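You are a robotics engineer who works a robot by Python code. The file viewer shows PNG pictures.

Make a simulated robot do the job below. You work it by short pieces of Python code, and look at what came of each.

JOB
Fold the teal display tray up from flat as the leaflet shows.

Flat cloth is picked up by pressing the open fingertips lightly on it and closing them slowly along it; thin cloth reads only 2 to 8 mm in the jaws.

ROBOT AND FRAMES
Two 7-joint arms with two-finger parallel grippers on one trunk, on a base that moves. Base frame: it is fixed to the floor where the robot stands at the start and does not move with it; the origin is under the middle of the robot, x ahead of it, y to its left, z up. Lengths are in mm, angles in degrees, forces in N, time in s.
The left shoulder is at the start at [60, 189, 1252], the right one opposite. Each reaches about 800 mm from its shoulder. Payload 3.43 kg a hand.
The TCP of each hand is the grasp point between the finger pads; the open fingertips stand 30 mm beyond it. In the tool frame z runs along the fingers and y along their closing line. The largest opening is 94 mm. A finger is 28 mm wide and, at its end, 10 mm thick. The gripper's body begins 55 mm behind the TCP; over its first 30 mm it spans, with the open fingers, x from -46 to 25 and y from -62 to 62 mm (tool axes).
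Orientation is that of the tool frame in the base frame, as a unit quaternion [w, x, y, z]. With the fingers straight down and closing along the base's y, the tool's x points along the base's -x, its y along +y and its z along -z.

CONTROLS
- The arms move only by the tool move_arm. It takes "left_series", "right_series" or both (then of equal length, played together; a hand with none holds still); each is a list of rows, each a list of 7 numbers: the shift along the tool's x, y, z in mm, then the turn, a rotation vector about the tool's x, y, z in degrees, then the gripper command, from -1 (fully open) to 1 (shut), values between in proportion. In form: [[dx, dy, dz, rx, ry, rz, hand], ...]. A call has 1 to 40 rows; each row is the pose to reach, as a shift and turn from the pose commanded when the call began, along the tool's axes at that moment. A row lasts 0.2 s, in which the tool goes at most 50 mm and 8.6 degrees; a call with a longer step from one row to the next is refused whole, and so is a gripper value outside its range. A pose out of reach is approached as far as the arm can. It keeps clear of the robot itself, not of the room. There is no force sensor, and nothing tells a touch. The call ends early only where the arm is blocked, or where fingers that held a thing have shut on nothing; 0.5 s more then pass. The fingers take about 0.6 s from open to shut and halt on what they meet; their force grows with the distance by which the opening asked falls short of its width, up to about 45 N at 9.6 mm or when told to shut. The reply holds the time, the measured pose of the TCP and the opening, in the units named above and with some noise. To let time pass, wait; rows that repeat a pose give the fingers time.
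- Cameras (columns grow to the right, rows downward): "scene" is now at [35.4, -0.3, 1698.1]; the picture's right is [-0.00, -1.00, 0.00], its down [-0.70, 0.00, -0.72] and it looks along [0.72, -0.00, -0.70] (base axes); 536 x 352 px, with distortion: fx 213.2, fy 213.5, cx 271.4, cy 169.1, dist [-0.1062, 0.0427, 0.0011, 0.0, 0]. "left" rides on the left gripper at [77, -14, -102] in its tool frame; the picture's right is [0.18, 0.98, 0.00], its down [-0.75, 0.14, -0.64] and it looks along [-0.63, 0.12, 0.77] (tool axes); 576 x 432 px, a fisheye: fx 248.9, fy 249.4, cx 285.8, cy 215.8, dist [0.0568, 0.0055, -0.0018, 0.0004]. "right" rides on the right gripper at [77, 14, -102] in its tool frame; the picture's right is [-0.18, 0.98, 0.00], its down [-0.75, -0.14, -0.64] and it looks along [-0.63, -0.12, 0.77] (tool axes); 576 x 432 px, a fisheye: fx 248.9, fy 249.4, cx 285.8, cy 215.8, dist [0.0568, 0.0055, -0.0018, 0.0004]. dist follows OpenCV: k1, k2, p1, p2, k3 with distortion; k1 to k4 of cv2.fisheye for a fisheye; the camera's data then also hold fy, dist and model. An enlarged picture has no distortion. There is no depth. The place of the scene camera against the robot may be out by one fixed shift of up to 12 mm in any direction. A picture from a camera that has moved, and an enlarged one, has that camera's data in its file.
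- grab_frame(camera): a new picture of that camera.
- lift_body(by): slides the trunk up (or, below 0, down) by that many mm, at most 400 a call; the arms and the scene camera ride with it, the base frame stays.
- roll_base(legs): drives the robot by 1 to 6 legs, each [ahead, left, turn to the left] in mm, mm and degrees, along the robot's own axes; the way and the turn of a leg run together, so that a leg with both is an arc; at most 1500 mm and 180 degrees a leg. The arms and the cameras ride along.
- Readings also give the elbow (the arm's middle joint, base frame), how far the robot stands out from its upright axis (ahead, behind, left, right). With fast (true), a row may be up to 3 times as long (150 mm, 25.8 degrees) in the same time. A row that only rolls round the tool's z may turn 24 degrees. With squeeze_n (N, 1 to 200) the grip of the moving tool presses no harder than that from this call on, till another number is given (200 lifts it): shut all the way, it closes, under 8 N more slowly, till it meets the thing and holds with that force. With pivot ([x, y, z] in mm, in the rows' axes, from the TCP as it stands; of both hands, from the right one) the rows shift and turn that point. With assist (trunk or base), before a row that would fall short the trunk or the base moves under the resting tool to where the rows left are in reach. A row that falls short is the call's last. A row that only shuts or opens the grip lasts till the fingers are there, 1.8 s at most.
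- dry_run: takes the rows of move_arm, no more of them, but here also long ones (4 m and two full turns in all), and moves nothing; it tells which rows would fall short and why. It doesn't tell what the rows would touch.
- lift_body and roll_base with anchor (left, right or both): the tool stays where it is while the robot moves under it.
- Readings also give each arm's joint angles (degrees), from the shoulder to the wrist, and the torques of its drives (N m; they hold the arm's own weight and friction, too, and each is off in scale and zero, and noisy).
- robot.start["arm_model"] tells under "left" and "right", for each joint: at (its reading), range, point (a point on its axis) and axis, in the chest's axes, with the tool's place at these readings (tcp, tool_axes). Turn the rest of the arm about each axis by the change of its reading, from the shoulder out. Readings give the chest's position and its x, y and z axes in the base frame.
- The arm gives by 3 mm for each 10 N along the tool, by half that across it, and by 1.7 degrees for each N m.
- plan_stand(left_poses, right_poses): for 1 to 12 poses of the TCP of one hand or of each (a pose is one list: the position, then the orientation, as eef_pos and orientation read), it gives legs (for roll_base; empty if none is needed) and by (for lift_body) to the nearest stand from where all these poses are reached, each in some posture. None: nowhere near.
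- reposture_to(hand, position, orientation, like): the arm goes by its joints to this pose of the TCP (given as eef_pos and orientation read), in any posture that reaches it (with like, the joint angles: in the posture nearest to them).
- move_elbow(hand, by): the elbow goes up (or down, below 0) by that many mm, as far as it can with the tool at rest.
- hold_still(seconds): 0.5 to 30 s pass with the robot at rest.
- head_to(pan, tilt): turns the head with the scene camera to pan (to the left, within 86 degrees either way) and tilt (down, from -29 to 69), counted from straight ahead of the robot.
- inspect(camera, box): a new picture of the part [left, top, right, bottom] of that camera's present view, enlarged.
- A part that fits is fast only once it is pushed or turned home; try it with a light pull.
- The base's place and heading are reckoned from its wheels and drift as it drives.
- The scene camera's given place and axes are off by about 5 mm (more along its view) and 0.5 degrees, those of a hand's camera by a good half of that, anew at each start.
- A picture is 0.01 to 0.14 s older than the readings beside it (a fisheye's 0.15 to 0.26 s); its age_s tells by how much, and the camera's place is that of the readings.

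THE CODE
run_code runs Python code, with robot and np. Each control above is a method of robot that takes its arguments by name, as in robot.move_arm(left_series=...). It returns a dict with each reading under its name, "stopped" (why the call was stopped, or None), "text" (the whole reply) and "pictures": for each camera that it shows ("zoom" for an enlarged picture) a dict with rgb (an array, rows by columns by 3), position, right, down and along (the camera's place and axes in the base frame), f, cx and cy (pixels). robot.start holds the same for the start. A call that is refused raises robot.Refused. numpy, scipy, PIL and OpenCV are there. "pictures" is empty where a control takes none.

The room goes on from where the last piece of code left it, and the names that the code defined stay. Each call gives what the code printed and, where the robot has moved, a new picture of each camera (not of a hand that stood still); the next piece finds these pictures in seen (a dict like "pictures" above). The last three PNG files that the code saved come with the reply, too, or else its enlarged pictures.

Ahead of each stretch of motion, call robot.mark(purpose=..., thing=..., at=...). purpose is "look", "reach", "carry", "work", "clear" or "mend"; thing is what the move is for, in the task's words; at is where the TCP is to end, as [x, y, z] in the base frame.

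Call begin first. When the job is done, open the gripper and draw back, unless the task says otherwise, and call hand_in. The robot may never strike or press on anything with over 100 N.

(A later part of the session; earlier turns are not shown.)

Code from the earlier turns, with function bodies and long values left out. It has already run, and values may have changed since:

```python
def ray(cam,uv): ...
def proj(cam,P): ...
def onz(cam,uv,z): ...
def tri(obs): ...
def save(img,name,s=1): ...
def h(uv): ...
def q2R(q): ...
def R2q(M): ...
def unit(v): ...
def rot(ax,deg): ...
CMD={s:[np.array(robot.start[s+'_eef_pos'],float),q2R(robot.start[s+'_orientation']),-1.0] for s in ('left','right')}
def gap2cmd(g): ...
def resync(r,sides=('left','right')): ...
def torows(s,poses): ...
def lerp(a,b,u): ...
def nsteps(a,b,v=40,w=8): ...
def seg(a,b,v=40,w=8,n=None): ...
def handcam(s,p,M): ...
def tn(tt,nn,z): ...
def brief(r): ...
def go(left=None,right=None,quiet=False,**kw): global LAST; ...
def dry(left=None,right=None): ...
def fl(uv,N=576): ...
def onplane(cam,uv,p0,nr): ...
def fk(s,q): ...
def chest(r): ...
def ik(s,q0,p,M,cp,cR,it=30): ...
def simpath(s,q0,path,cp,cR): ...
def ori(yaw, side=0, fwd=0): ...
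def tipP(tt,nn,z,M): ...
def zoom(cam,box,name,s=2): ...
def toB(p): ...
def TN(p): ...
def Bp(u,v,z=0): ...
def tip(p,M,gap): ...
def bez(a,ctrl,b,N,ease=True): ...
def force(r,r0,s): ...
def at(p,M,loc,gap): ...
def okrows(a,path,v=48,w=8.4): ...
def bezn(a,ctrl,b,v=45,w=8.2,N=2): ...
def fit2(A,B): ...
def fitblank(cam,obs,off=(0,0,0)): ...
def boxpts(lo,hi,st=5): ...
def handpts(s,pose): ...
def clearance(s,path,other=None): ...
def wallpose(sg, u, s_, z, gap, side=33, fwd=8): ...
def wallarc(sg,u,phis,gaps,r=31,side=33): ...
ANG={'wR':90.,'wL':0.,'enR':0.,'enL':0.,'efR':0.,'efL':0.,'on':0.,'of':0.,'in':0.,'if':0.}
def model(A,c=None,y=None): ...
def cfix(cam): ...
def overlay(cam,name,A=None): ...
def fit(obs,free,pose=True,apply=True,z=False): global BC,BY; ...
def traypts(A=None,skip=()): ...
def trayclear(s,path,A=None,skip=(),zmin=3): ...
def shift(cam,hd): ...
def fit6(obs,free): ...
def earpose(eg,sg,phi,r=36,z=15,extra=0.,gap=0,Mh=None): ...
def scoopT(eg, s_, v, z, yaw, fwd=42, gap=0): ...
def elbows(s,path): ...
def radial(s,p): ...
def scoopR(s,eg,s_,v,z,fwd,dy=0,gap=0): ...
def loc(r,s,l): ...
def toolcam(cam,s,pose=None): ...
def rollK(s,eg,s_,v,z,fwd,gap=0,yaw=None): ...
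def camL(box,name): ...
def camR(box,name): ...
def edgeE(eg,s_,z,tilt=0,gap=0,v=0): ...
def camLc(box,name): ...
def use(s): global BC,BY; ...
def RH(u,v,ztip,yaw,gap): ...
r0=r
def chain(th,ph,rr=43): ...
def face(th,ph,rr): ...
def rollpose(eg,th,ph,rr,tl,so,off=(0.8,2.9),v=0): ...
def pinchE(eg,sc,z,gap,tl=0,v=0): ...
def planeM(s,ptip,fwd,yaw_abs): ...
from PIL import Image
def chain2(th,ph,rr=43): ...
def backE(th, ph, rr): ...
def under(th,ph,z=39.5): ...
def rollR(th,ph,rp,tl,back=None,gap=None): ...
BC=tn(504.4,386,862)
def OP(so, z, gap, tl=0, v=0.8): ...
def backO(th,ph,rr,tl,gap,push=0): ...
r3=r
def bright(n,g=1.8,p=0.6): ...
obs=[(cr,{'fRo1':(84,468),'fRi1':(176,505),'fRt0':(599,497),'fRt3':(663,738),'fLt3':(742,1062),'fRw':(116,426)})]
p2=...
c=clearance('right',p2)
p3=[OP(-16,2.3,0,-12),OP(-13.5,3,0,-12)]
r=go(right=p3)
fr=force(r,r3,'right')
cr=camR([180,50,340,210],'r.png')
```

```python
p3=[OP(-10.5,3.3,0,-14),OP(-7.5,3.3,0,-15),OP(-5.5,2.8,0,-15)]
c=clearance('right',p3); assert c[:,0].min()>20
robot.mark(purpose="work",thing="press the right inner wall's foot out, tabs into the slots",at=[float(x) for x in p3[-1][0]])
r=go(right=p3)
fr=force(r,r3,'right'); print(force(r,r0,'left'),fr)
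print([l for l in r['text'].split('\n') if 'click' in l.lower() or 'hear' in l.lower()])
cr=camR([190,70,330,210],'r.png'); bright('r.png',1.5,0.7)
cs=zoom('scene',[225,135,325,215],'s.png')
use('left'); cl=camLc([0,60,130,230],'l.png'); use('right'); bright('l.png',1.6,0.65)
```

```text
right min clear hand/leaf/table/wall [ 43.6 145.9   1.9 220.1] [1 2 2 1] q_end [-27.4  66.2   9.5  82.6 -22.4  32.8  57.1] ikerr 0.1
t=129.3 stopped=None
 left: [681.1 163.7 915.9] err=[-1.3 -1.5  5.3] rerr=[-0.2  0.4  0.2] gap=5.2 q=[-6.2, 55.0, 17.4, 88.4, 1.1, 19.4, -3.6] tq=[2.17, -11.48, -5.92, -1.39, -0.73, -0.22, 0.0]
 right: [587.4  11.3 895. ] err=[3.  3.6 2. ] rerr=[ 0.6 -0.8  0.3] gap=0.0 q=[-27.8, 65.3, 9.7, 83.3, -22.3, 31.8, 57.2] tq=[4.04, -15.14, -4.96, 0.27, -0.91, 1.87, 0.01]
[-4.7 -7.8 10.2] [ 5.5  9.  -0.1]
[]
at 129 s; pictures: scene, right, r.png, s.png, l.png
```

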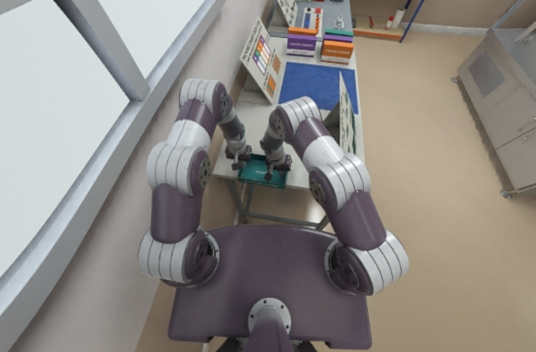

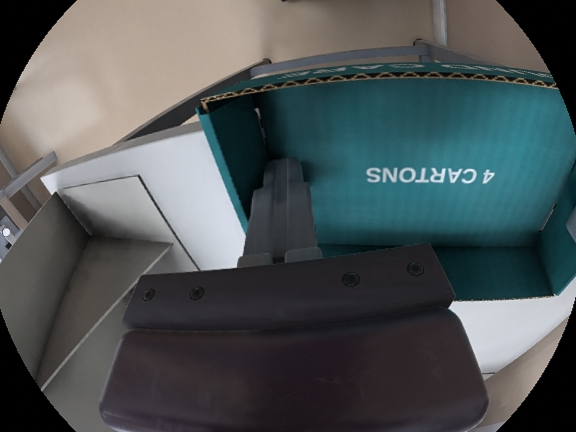

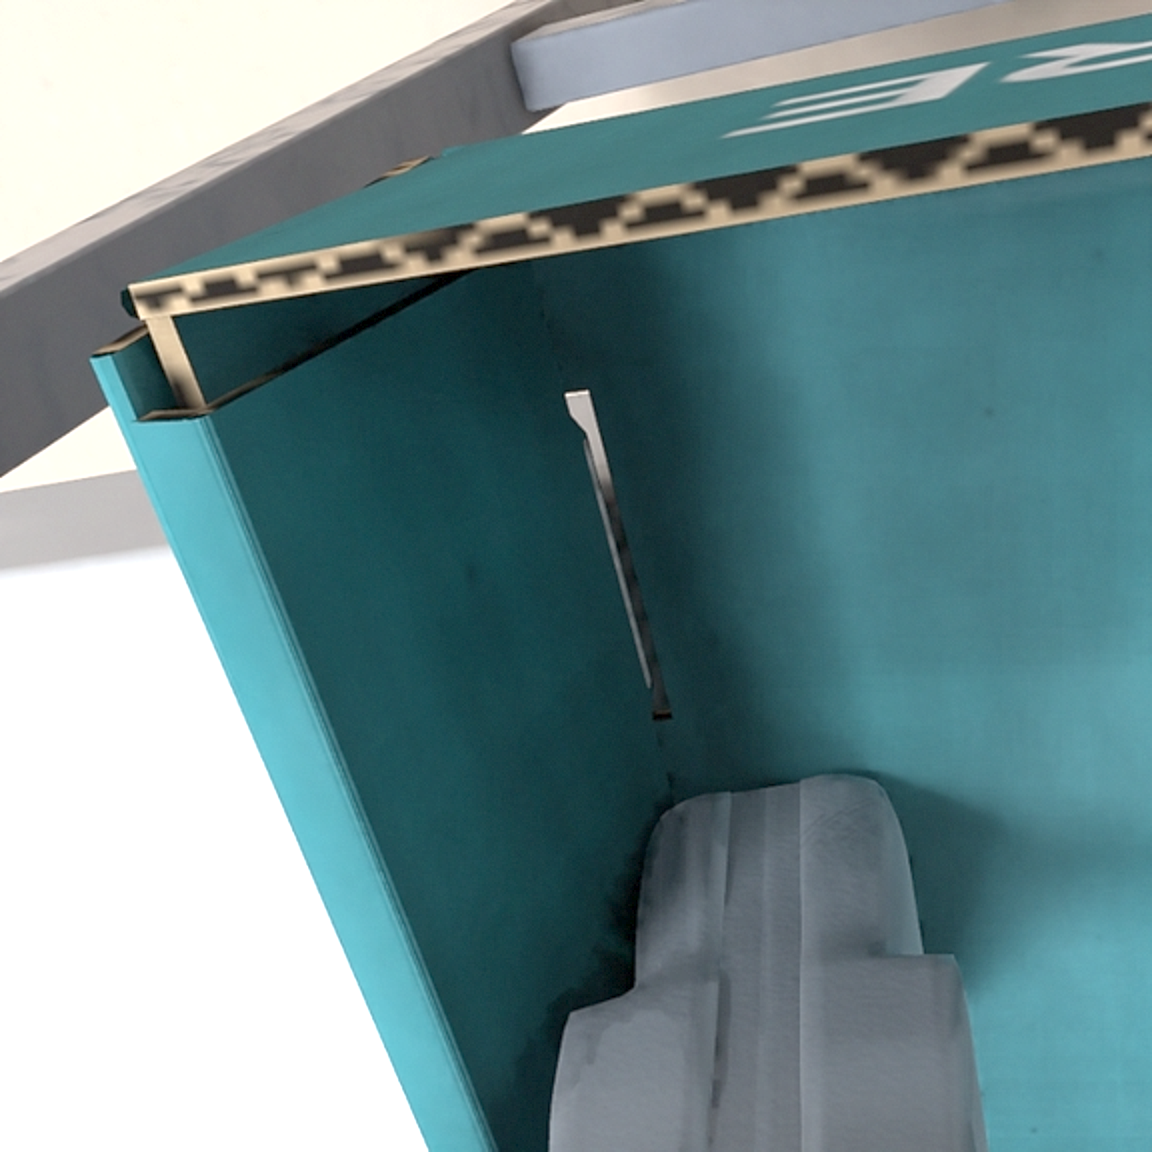

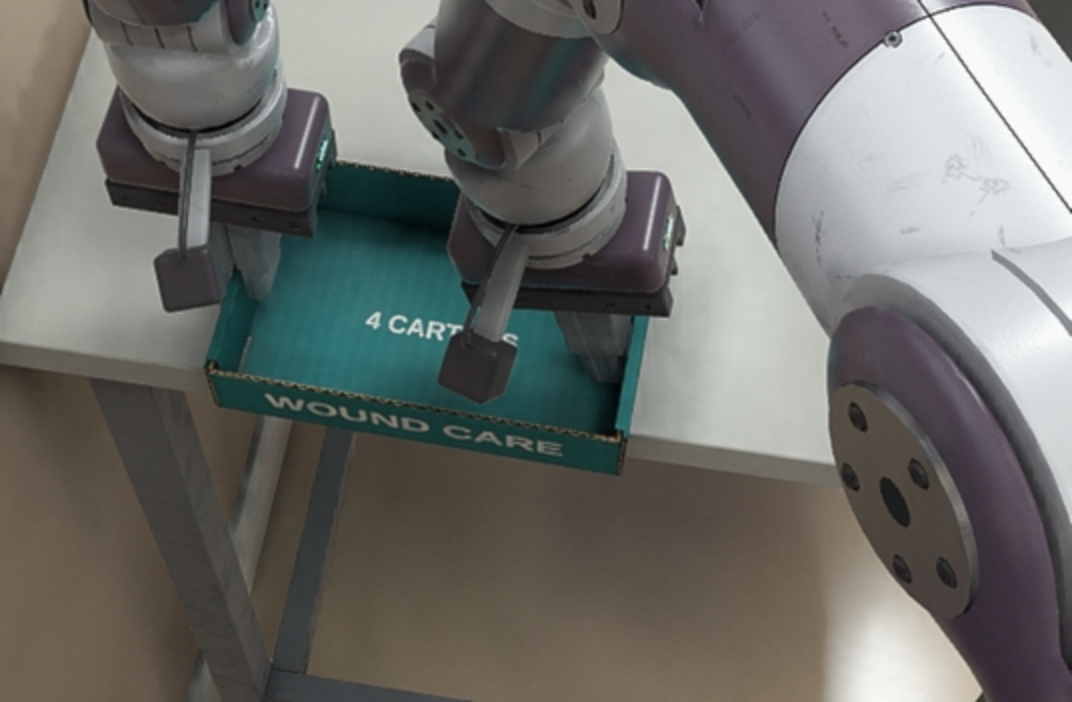

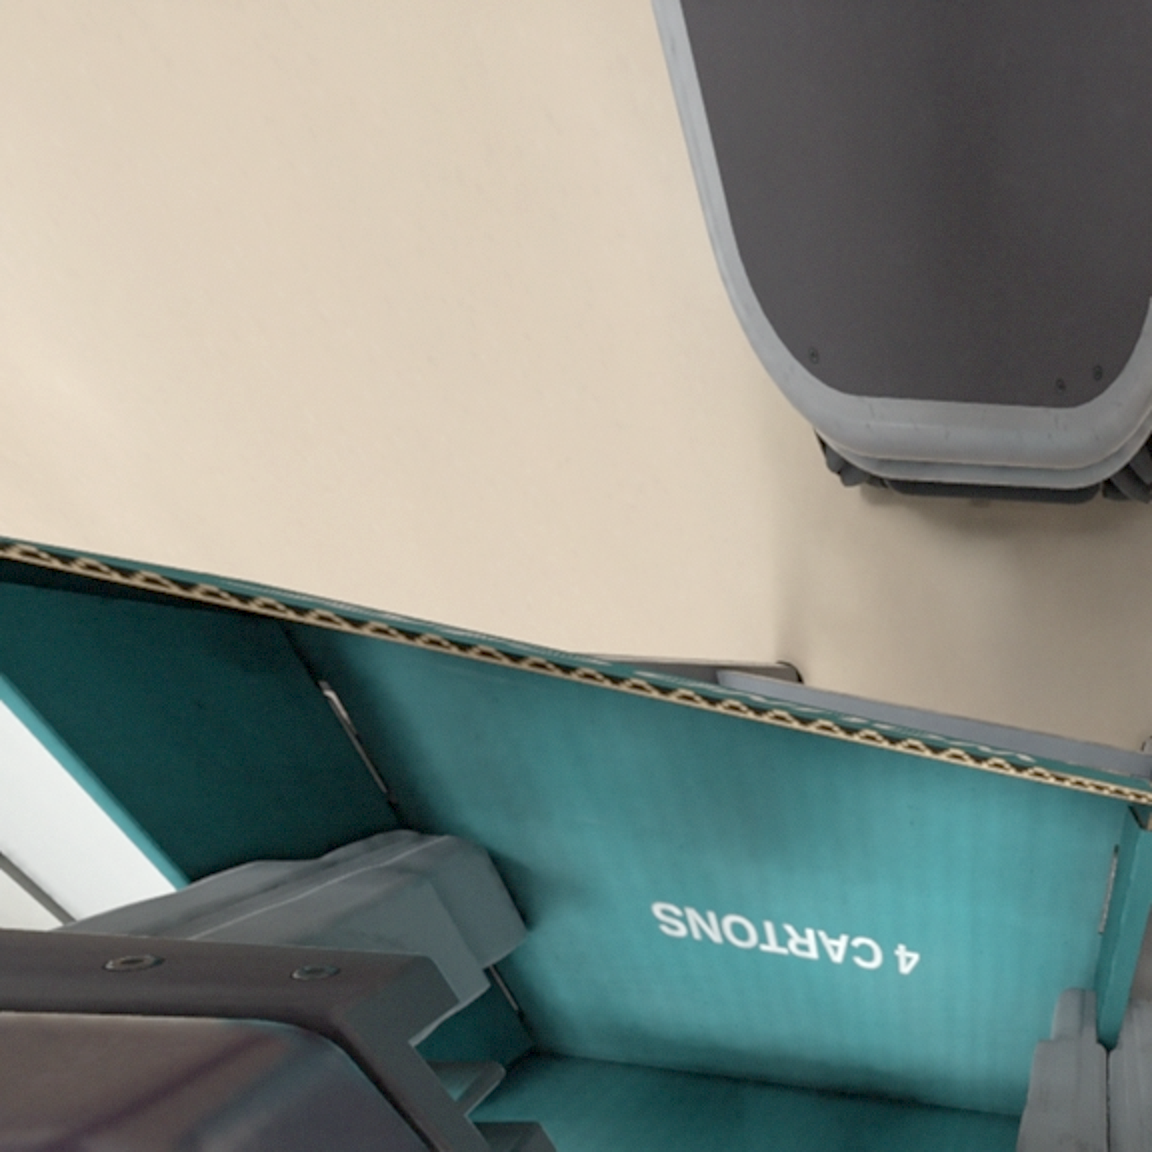

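```python
cr2=camR([240,100,290,160],'r2.png'); bright('r2.png',2.2,0.6)
cr3=camR([490,100,576,300],'r3.png'); bright('r3.png',1.5,0.7)
use('left'); cl2=camLc([25,70,85,190],'l2.png'); use('right'); bright('l2.png',2.2,0.6)
```

```text
at 129 s; pictures: r2.png, r3.png, l2.png
```

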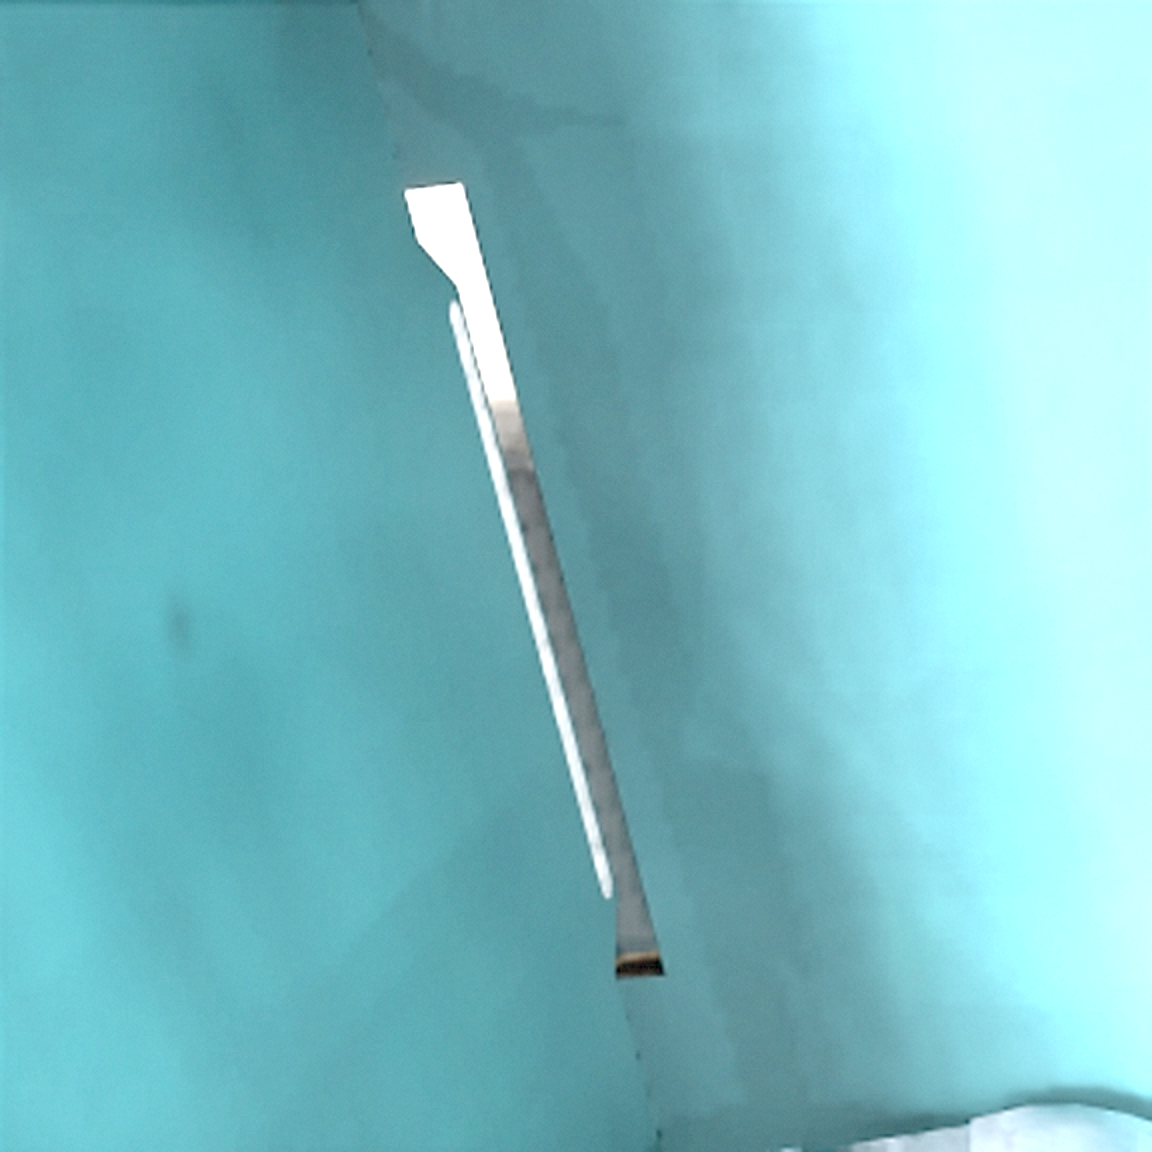

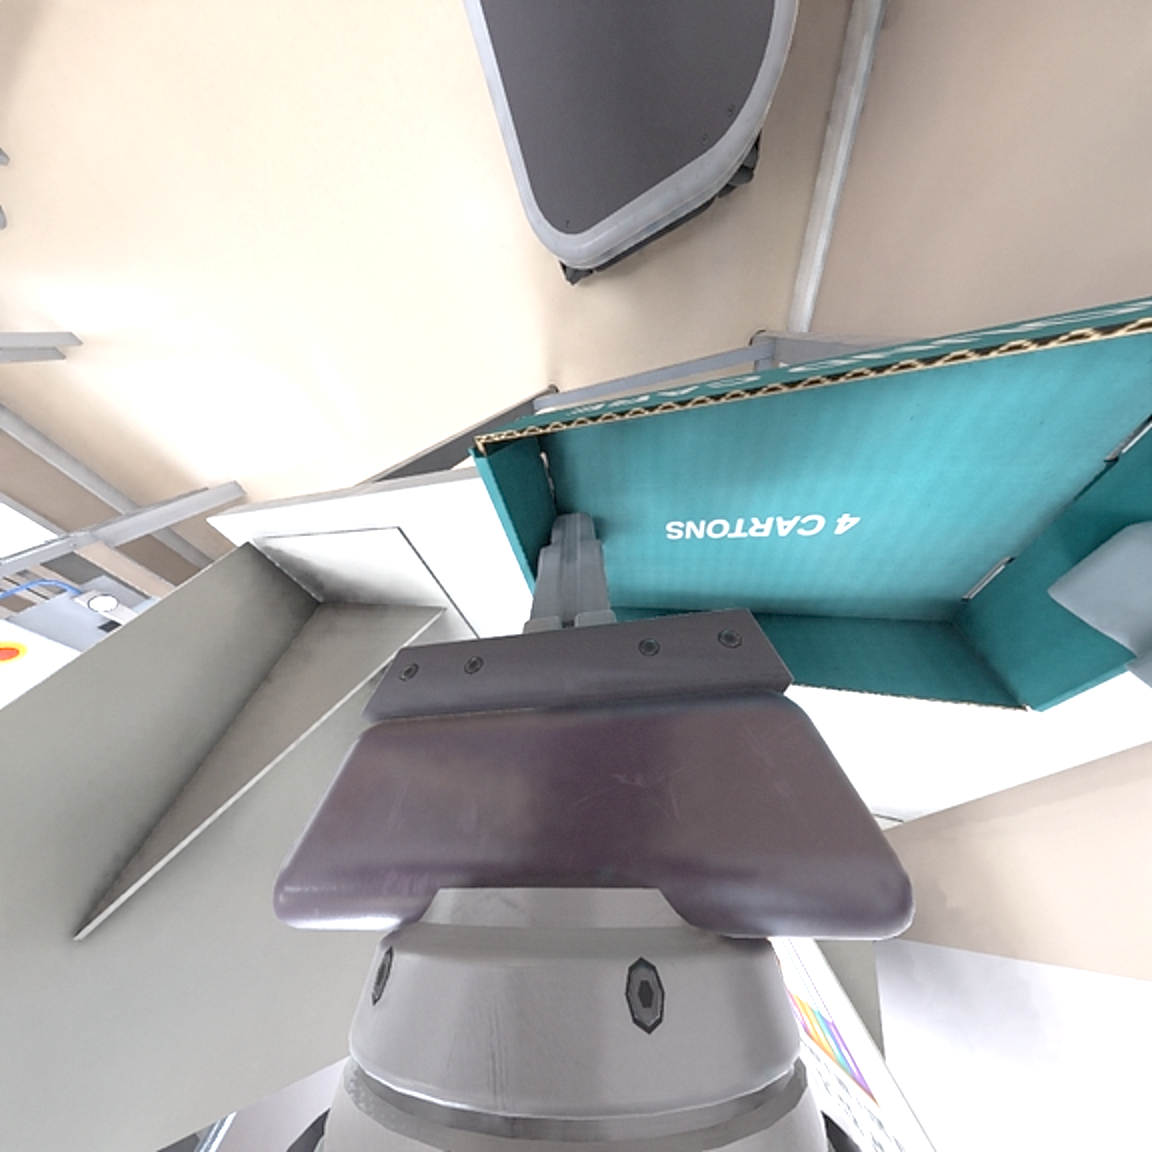

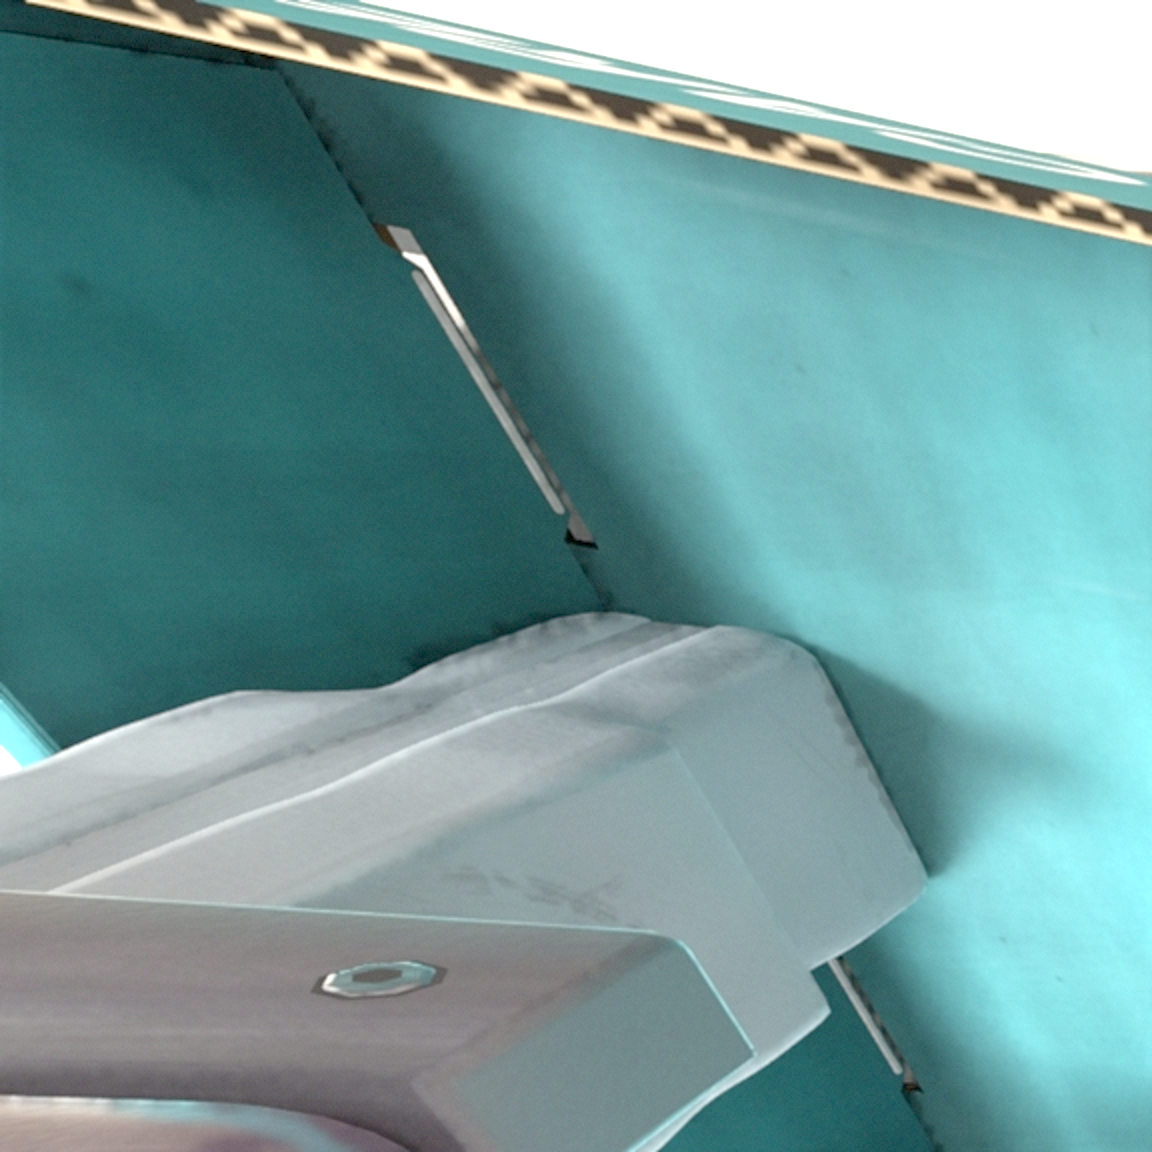

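```python
def lateral(cam,a,b,pts):
    A_=toB(onz(cam,np.array(a)/2,BC[2])); B_=toB(onz(cam,np.array(b)/2,BC[2])); out=[]
    for p in pts:
        P0=toB(onz(cam,np.array(p)/2,BC[2])); P1=toB(onz(cam,np.array(p)/2,BC[2]+1))
        ue=A_[0]+(B_[0]-A_[0])*(P0[1]-A_[1])/(B_[1]-A_[1])
        out.append((P0[0]-ue,P1[0]-P0[0]))
    return out
use('right'); a=lateral(cr2,(463,182),(665,975),[(457,284),(417,239),(532,600)])
use('left'); b=lateral(cl2,(411,229),(599,548),[(421,268),(386,243),(488,392)])
use('right')
for nm,(o1,s1),(o2,s2) in zip(['tab tip','panel edge','stripe'],a,b):
    z=(o2-o1)/(s1-s2); print(nm,'z',round(z,2),'x from slot inner edge',round(o1+s1*z,2),(o1,s1,o2,s2))
```

```text
tab tip z 0.13 x from slot inner edge 0.99 (np.float64(1.051058450178985), np.float64(-0.4549610893848097), np.float64(1.1437318875637317), np.float64(-1.1495718332182747))
panel edge z 1.32 x from slot inner edge 1.37 (np.float64(1.9795228309729254), np.float64(-0.4623722069899401), np.float64(2.901465587576439), np.float64(-1.1609225371231133))
stripe z 0.67 x from slot inner edge 0.98 (np.float64(1.2911395750155634), np.float64(-0.45643295528596184), np.float64(1.7616917533997594), np.float64(-1.1545633045880521))
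at 129 s; pictures: none, as the robot has not moved
```

```python
p3=[OP(-5.5,1.0,0,-14.5),OP(-5.8,-0.8,0,-14)]
robot.mark(purpose="work",thing="draw the right inner wall down, tabs into the slots",at=[float(x) for x in p3[-1][0]])
r=go(right=p3)
fr=force(r,r3,'right'); print(force(r,r0,'left'),fr)
print([l for l in r['text'].split('\n') if 'click' in l.lower() or 'hear' in l.lower()])
cr2=camR([240,100,290,160],'r2.png'); bright('r2.png',2.2,0.6)
cr=camR([190,70,330,210],'r.png'); bright('r.png',1.5,0.7)
use('left'); cl2=camLc([25,70,85,190],'l2.png'); use('right'); bright('l2.png',2.2,0.6)
```

```text
t=130.1 stopped=None
 left: [680.9 163.3 916. ] err=[-1.5 -1.9  5.4] rerr=[-0.   0.4  0.4] gap=5.2 q=[-6.3, 55.1, 17.4, 88.3, 0.4, 19.5, -2.8] tq=[3.86, -10.84, -6.2, -1.72, -0.79, -0.07, -0.12]
 right: [586.6  10.4 893.6] err=[2.3 2.9 4.1] rerr=[ 0.4 -0.9  0.2] gap=0.0 q=[-27.4, 65.3, 10.0, 83.5, -21.8, 30.4, 56.7] tq=[3.7, -12.61, -4.69, -0.36, -0.87, 1.57, -0.04]
[-5.2 -9.2  9.2] [4.4 9.1 3.5]
[]
at 130 s; pictures: scene, r2.png, r.png, l2.png
```

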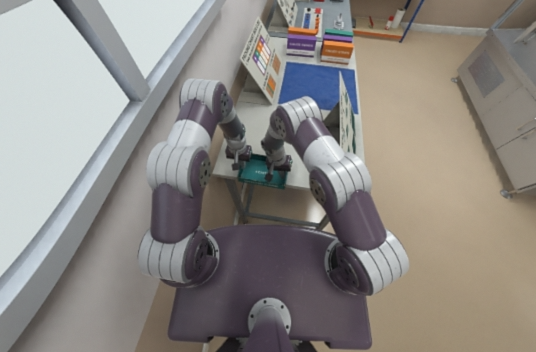

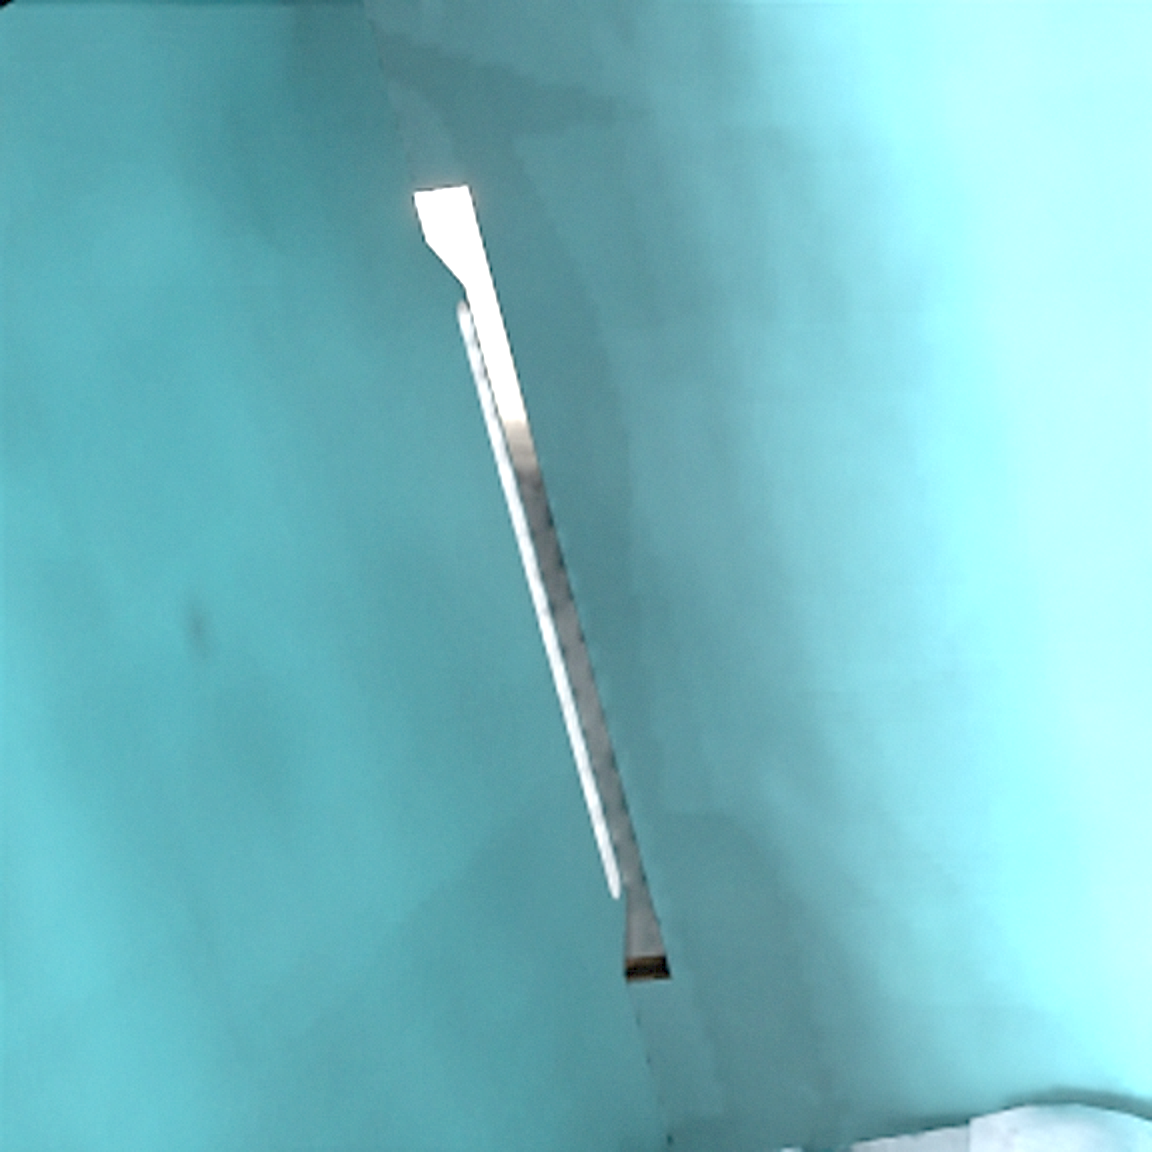

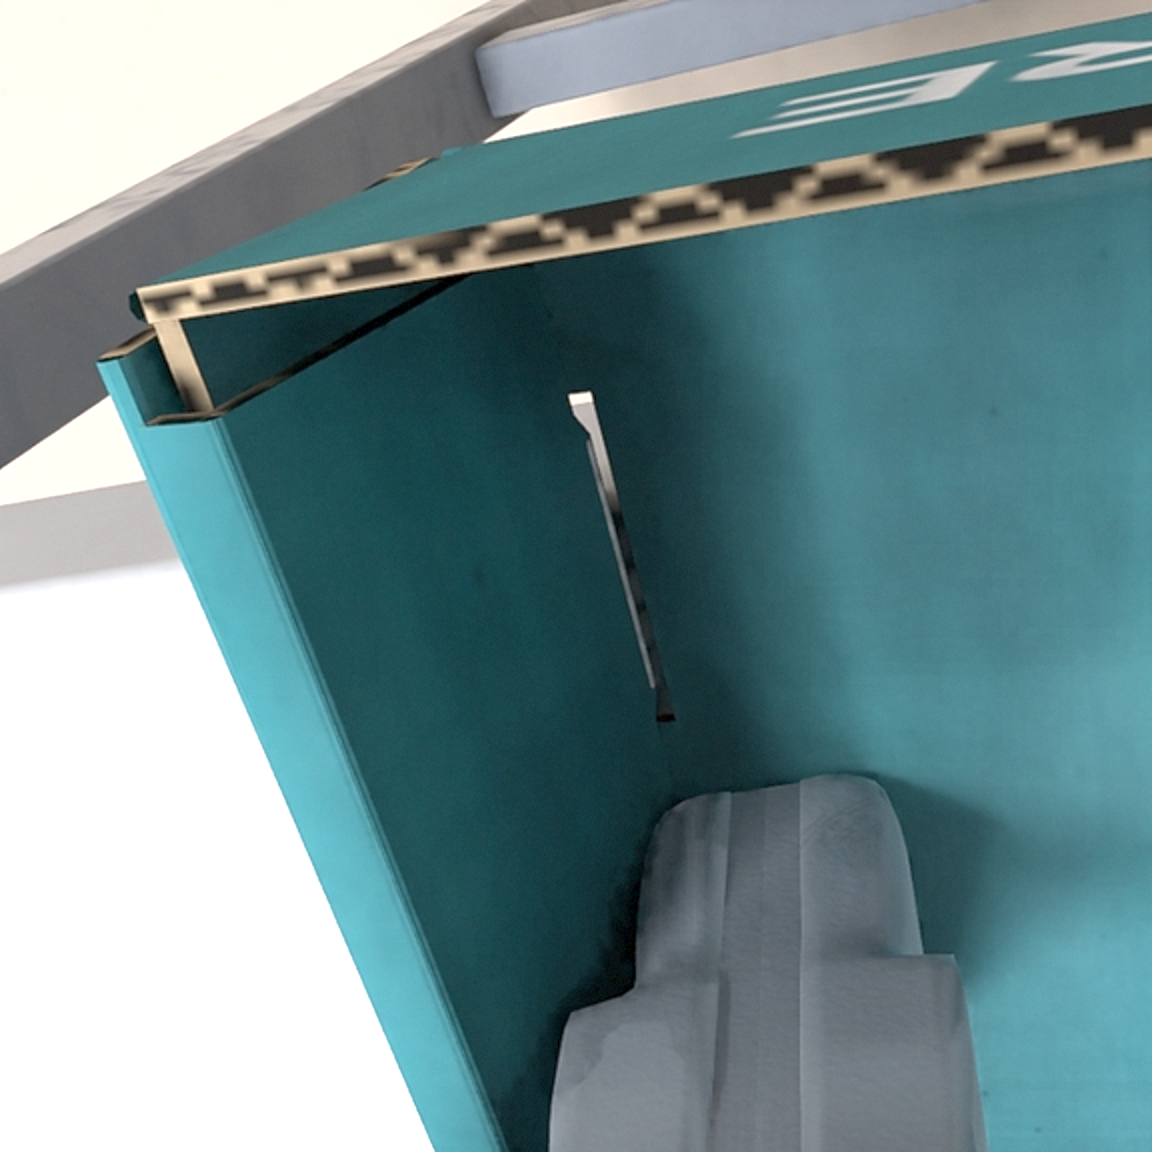

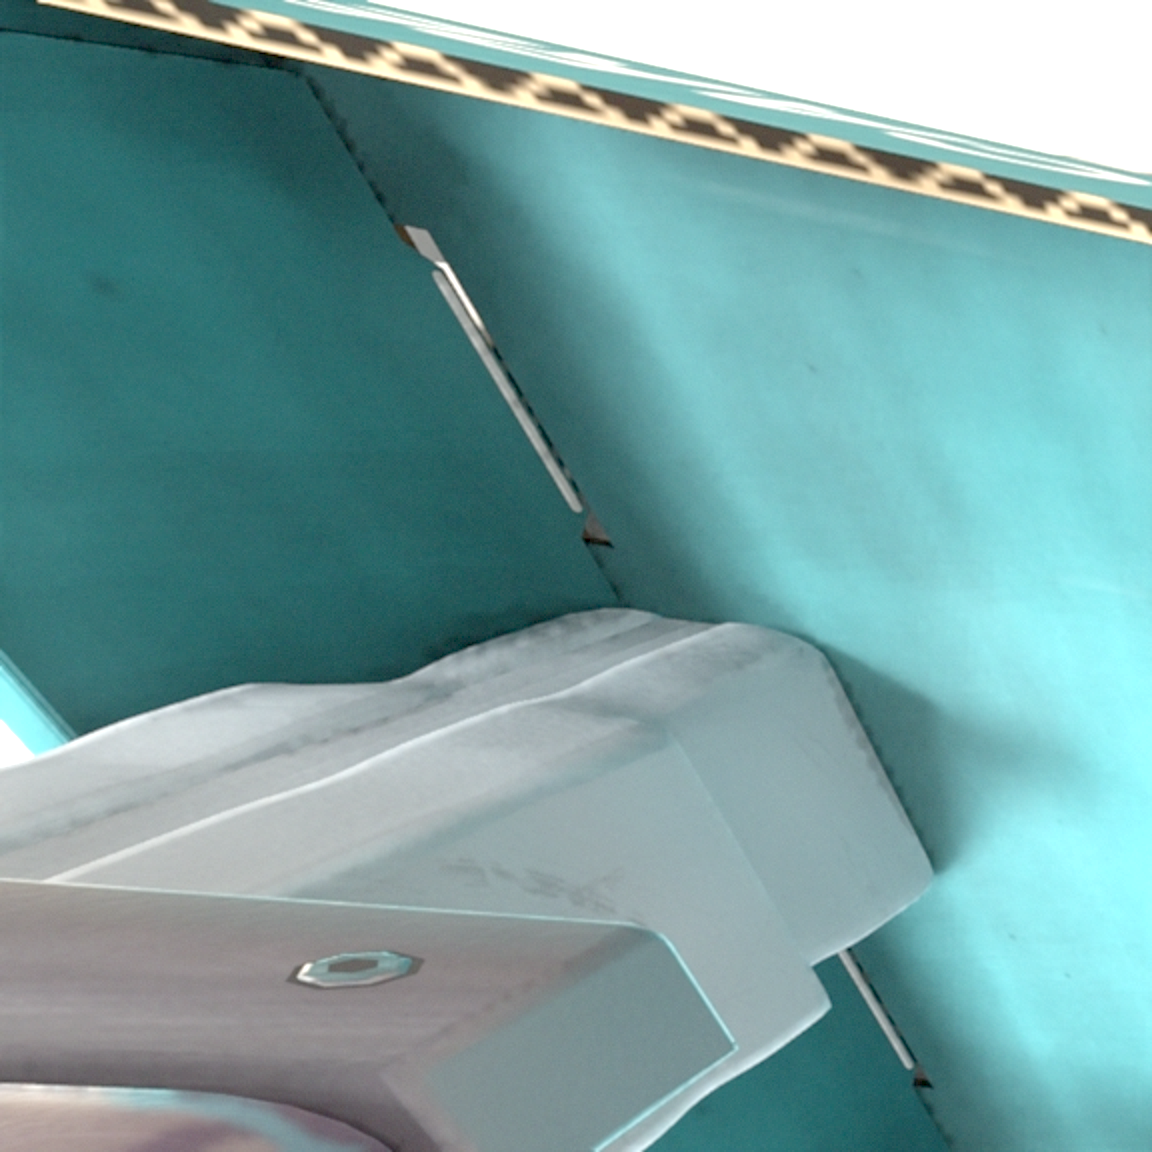

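```python
p3=[OP(-11,0,0,-14),OP(-17,4,0,-12),OP(-22,20,4,-8),OP(-22,39,14,-4),OP(-16,53,22,-1),OP(-2,57,22,0),OP(9,53,22,0)]
assert okrows(CMD['right'],p3)
c=clearance('right',p3); assert c[:,0].min()>20
robot.mark(purpose="reach",thing="the top of the right double wall",at=[float(x) for x in p3[-1][0]])
r=go(right=p3); r4=r
print(force(r,r0,'left'))
cr=camR([180,30,420,270],'r.png')
cs=zoom('scene',[225,135,325,215],'s.png')
use('left'); cl2=camLc([25,70,85,190],'l2.png'); use('right'); bright('l2.png',2.2,0.6)
```

```text
right min clear hand/leaf/table/wall [ 44.6 126.8   0.  221.1] [0 6 0 0] q_end [-20.3  52.8  11.4  97.    0.1  18.8  29.8] ikerr 0.1
t=132.0 stopped=None
 left: [681.5 164.  915.9] err=[-0.9 -1.2  5.3] rerr=[0.1 0.3 0.3] gap=5.2 q=[-6.1, 55.0, 17.4, 88.3, 0.4, 19.4, -3.2] tq=[0.66, -11.72, -6.11, -1.59, -0.17, -0.23, 0.0]
 right: [575.4  -2.1 944.7] err=[-3.1 -0.2  0.5] rerr=[ 0.  -0.4  0.1] gap=22.1 q=[-20.4, 51.6, 12.4, 97.8, 0.0, 17.8, 29.8] tq=[-0.75, -15.18, -7.94, -2.82, -0.05, 0.08, -0.01]
[-1.9 -2.1  9.7]
at 132 s; pictures: scene, right, r.png, s.png, l2.png
```

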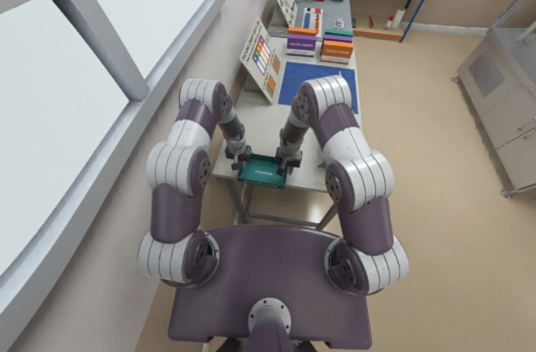

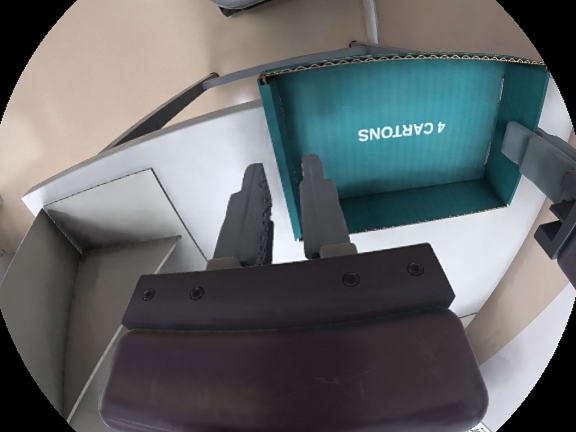

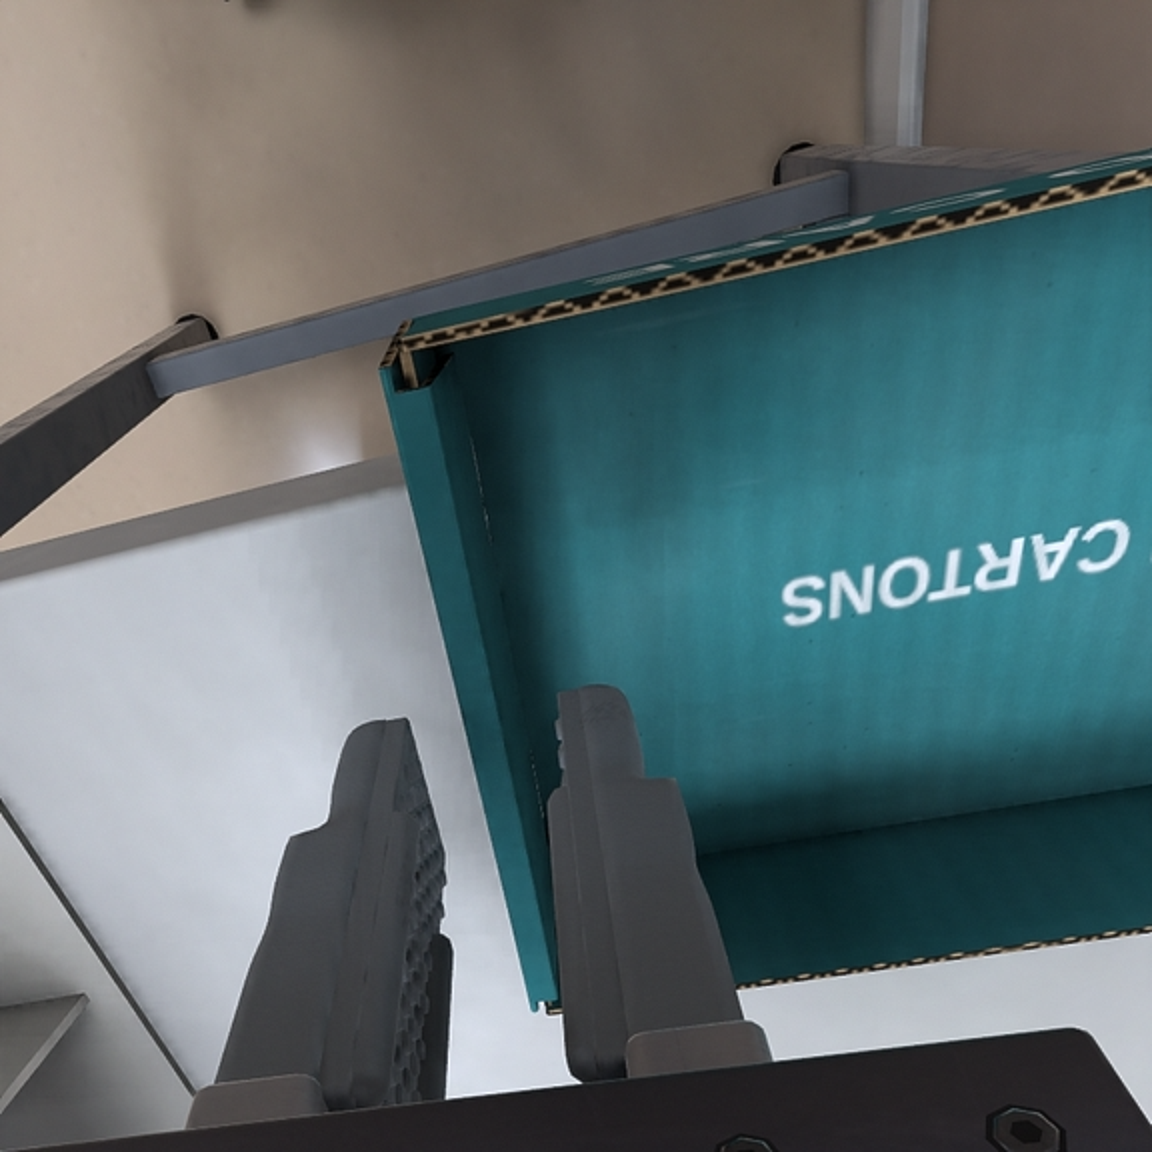

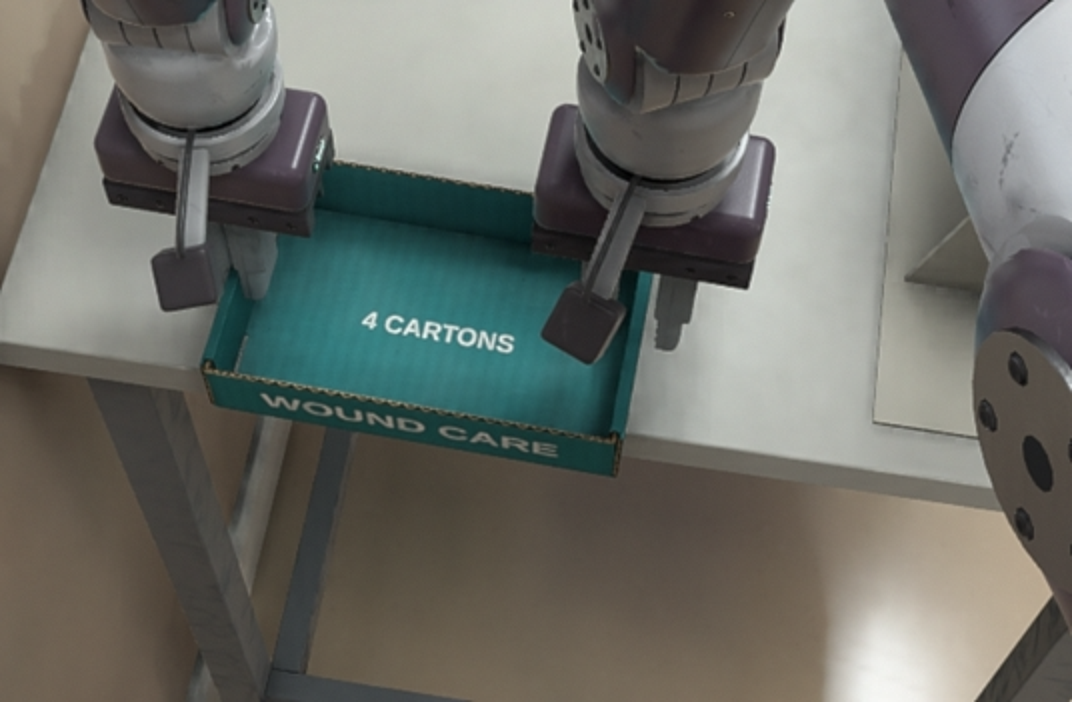

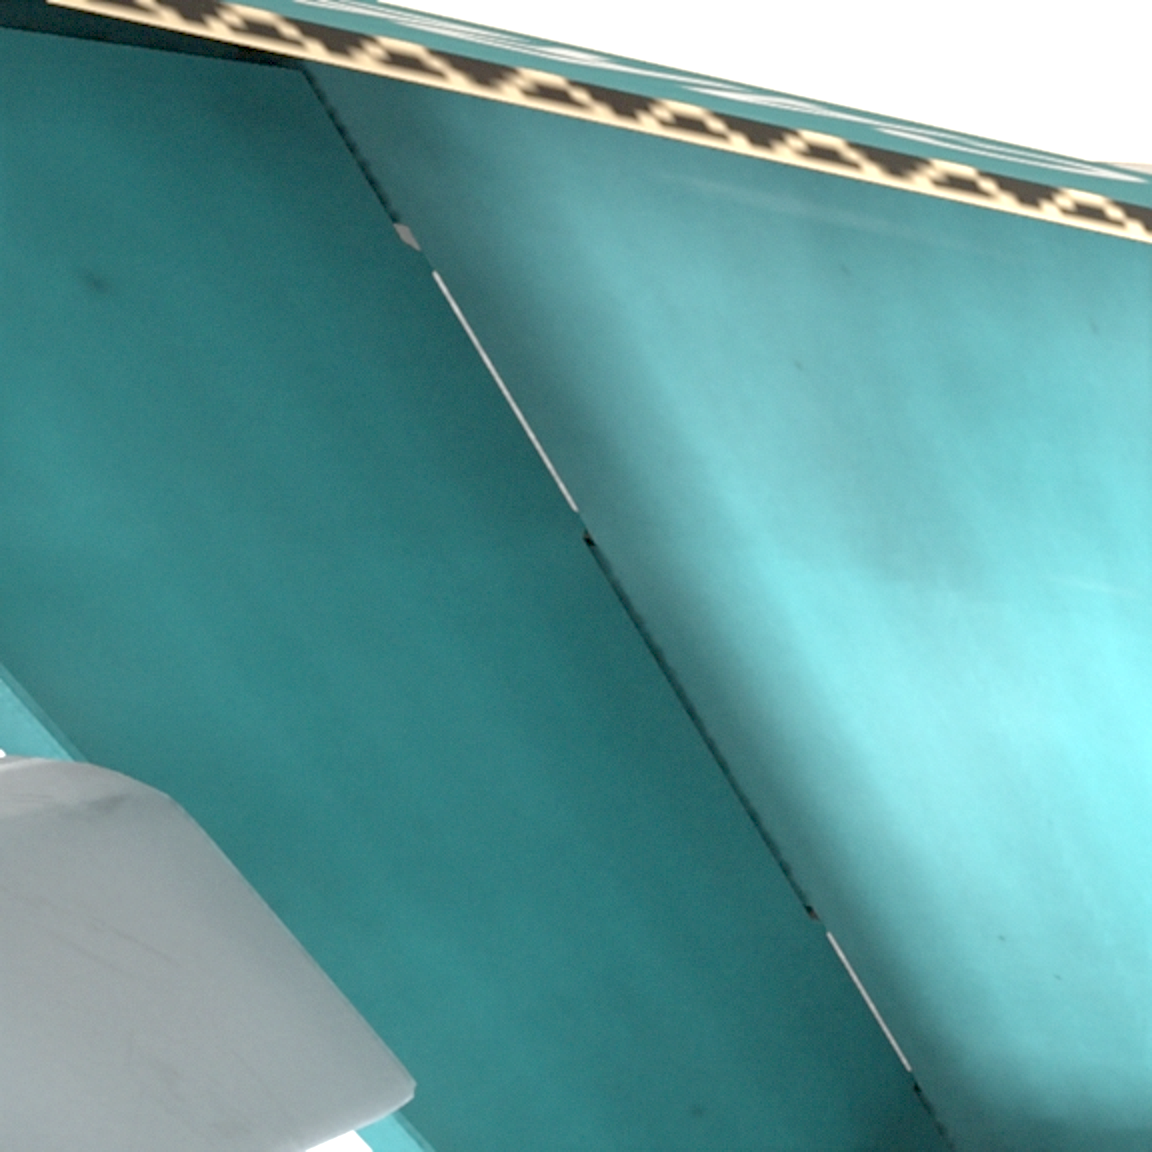

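```python
wo=toB(onz(cr,np.array([452,640])/2,862+45.3))[0]-100.4; wi=toB(onz(cr,np.array([490,640])/2,862+45.3))[0]-100.4
pi_=toB(onz(cr,np.array([557,693])/2,r['right_eef_pos'][2]-29.5))[0]-100.4
print('wall top',wo,wi,'inner pad',pi_)
ds=(wi+3.0)-pi_; print(ds)
assert 5<ds<14
p3=[OP(9+ds*0.7,50.5,22),OP(9+ds,47,22),OP(9+ds,44,22),OP(9+ds,41,22)]
robot.mark(purpose="work",thing="press the top of the right inner wall down",at=[float(x) for x in p3[-1][0]])
r=go(right=p3)
print(force(r,r0,'left'),force(r,r4,'right'))
print([l for l in r['text'].split('\n') if 'click' in l.lower() or 'hear' in l.lower()])
cr=camR([230,50,390,210],'r.png')
cr3=camR([470,50,560,200],'r3.png'); bright('r3.png',1.5,0.7)
use('left'); cl2=camLc([25,70,85,190],'l2.png'); use('right'); bright('l2.png',2.2,0.6)
```

```text
wall top 2.8293123739350534 -2.965160369174342 inner pad -12.06308220795934
12.097921838784998
t=133.1 stopped=None
 left: [681.6 164.1 915.9] err=[-0.8 -1.1  5.3] rerr=[0.2 0.2 0.3] gap=5.2 q=[-6.1, 55.1, 17.4, 88.2, 0.0, 19.5, -2.8] tq=[0.8, -11.12, -5.89, -1.39, -0.21, -0.13, -0.04]
 right: [571.8 -12.8 936.5] err=[-0.3 -0.6  4.3] rerr=[ 0.  -0.4  0.1] gap=22.3 q=[-18.7, 52.6, 13.1, 97.5, 0.3, 16.6, 27.8] tq=[1.51, -13.96, -6.76, -2.45, -0.24, -0.31, 0.03]
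[-1.8 -2.7 10.2] [-1.2  3.7  6.3]
[]
at 133 s; pictures: scene, right, r.png, r3.png, l2.png
```

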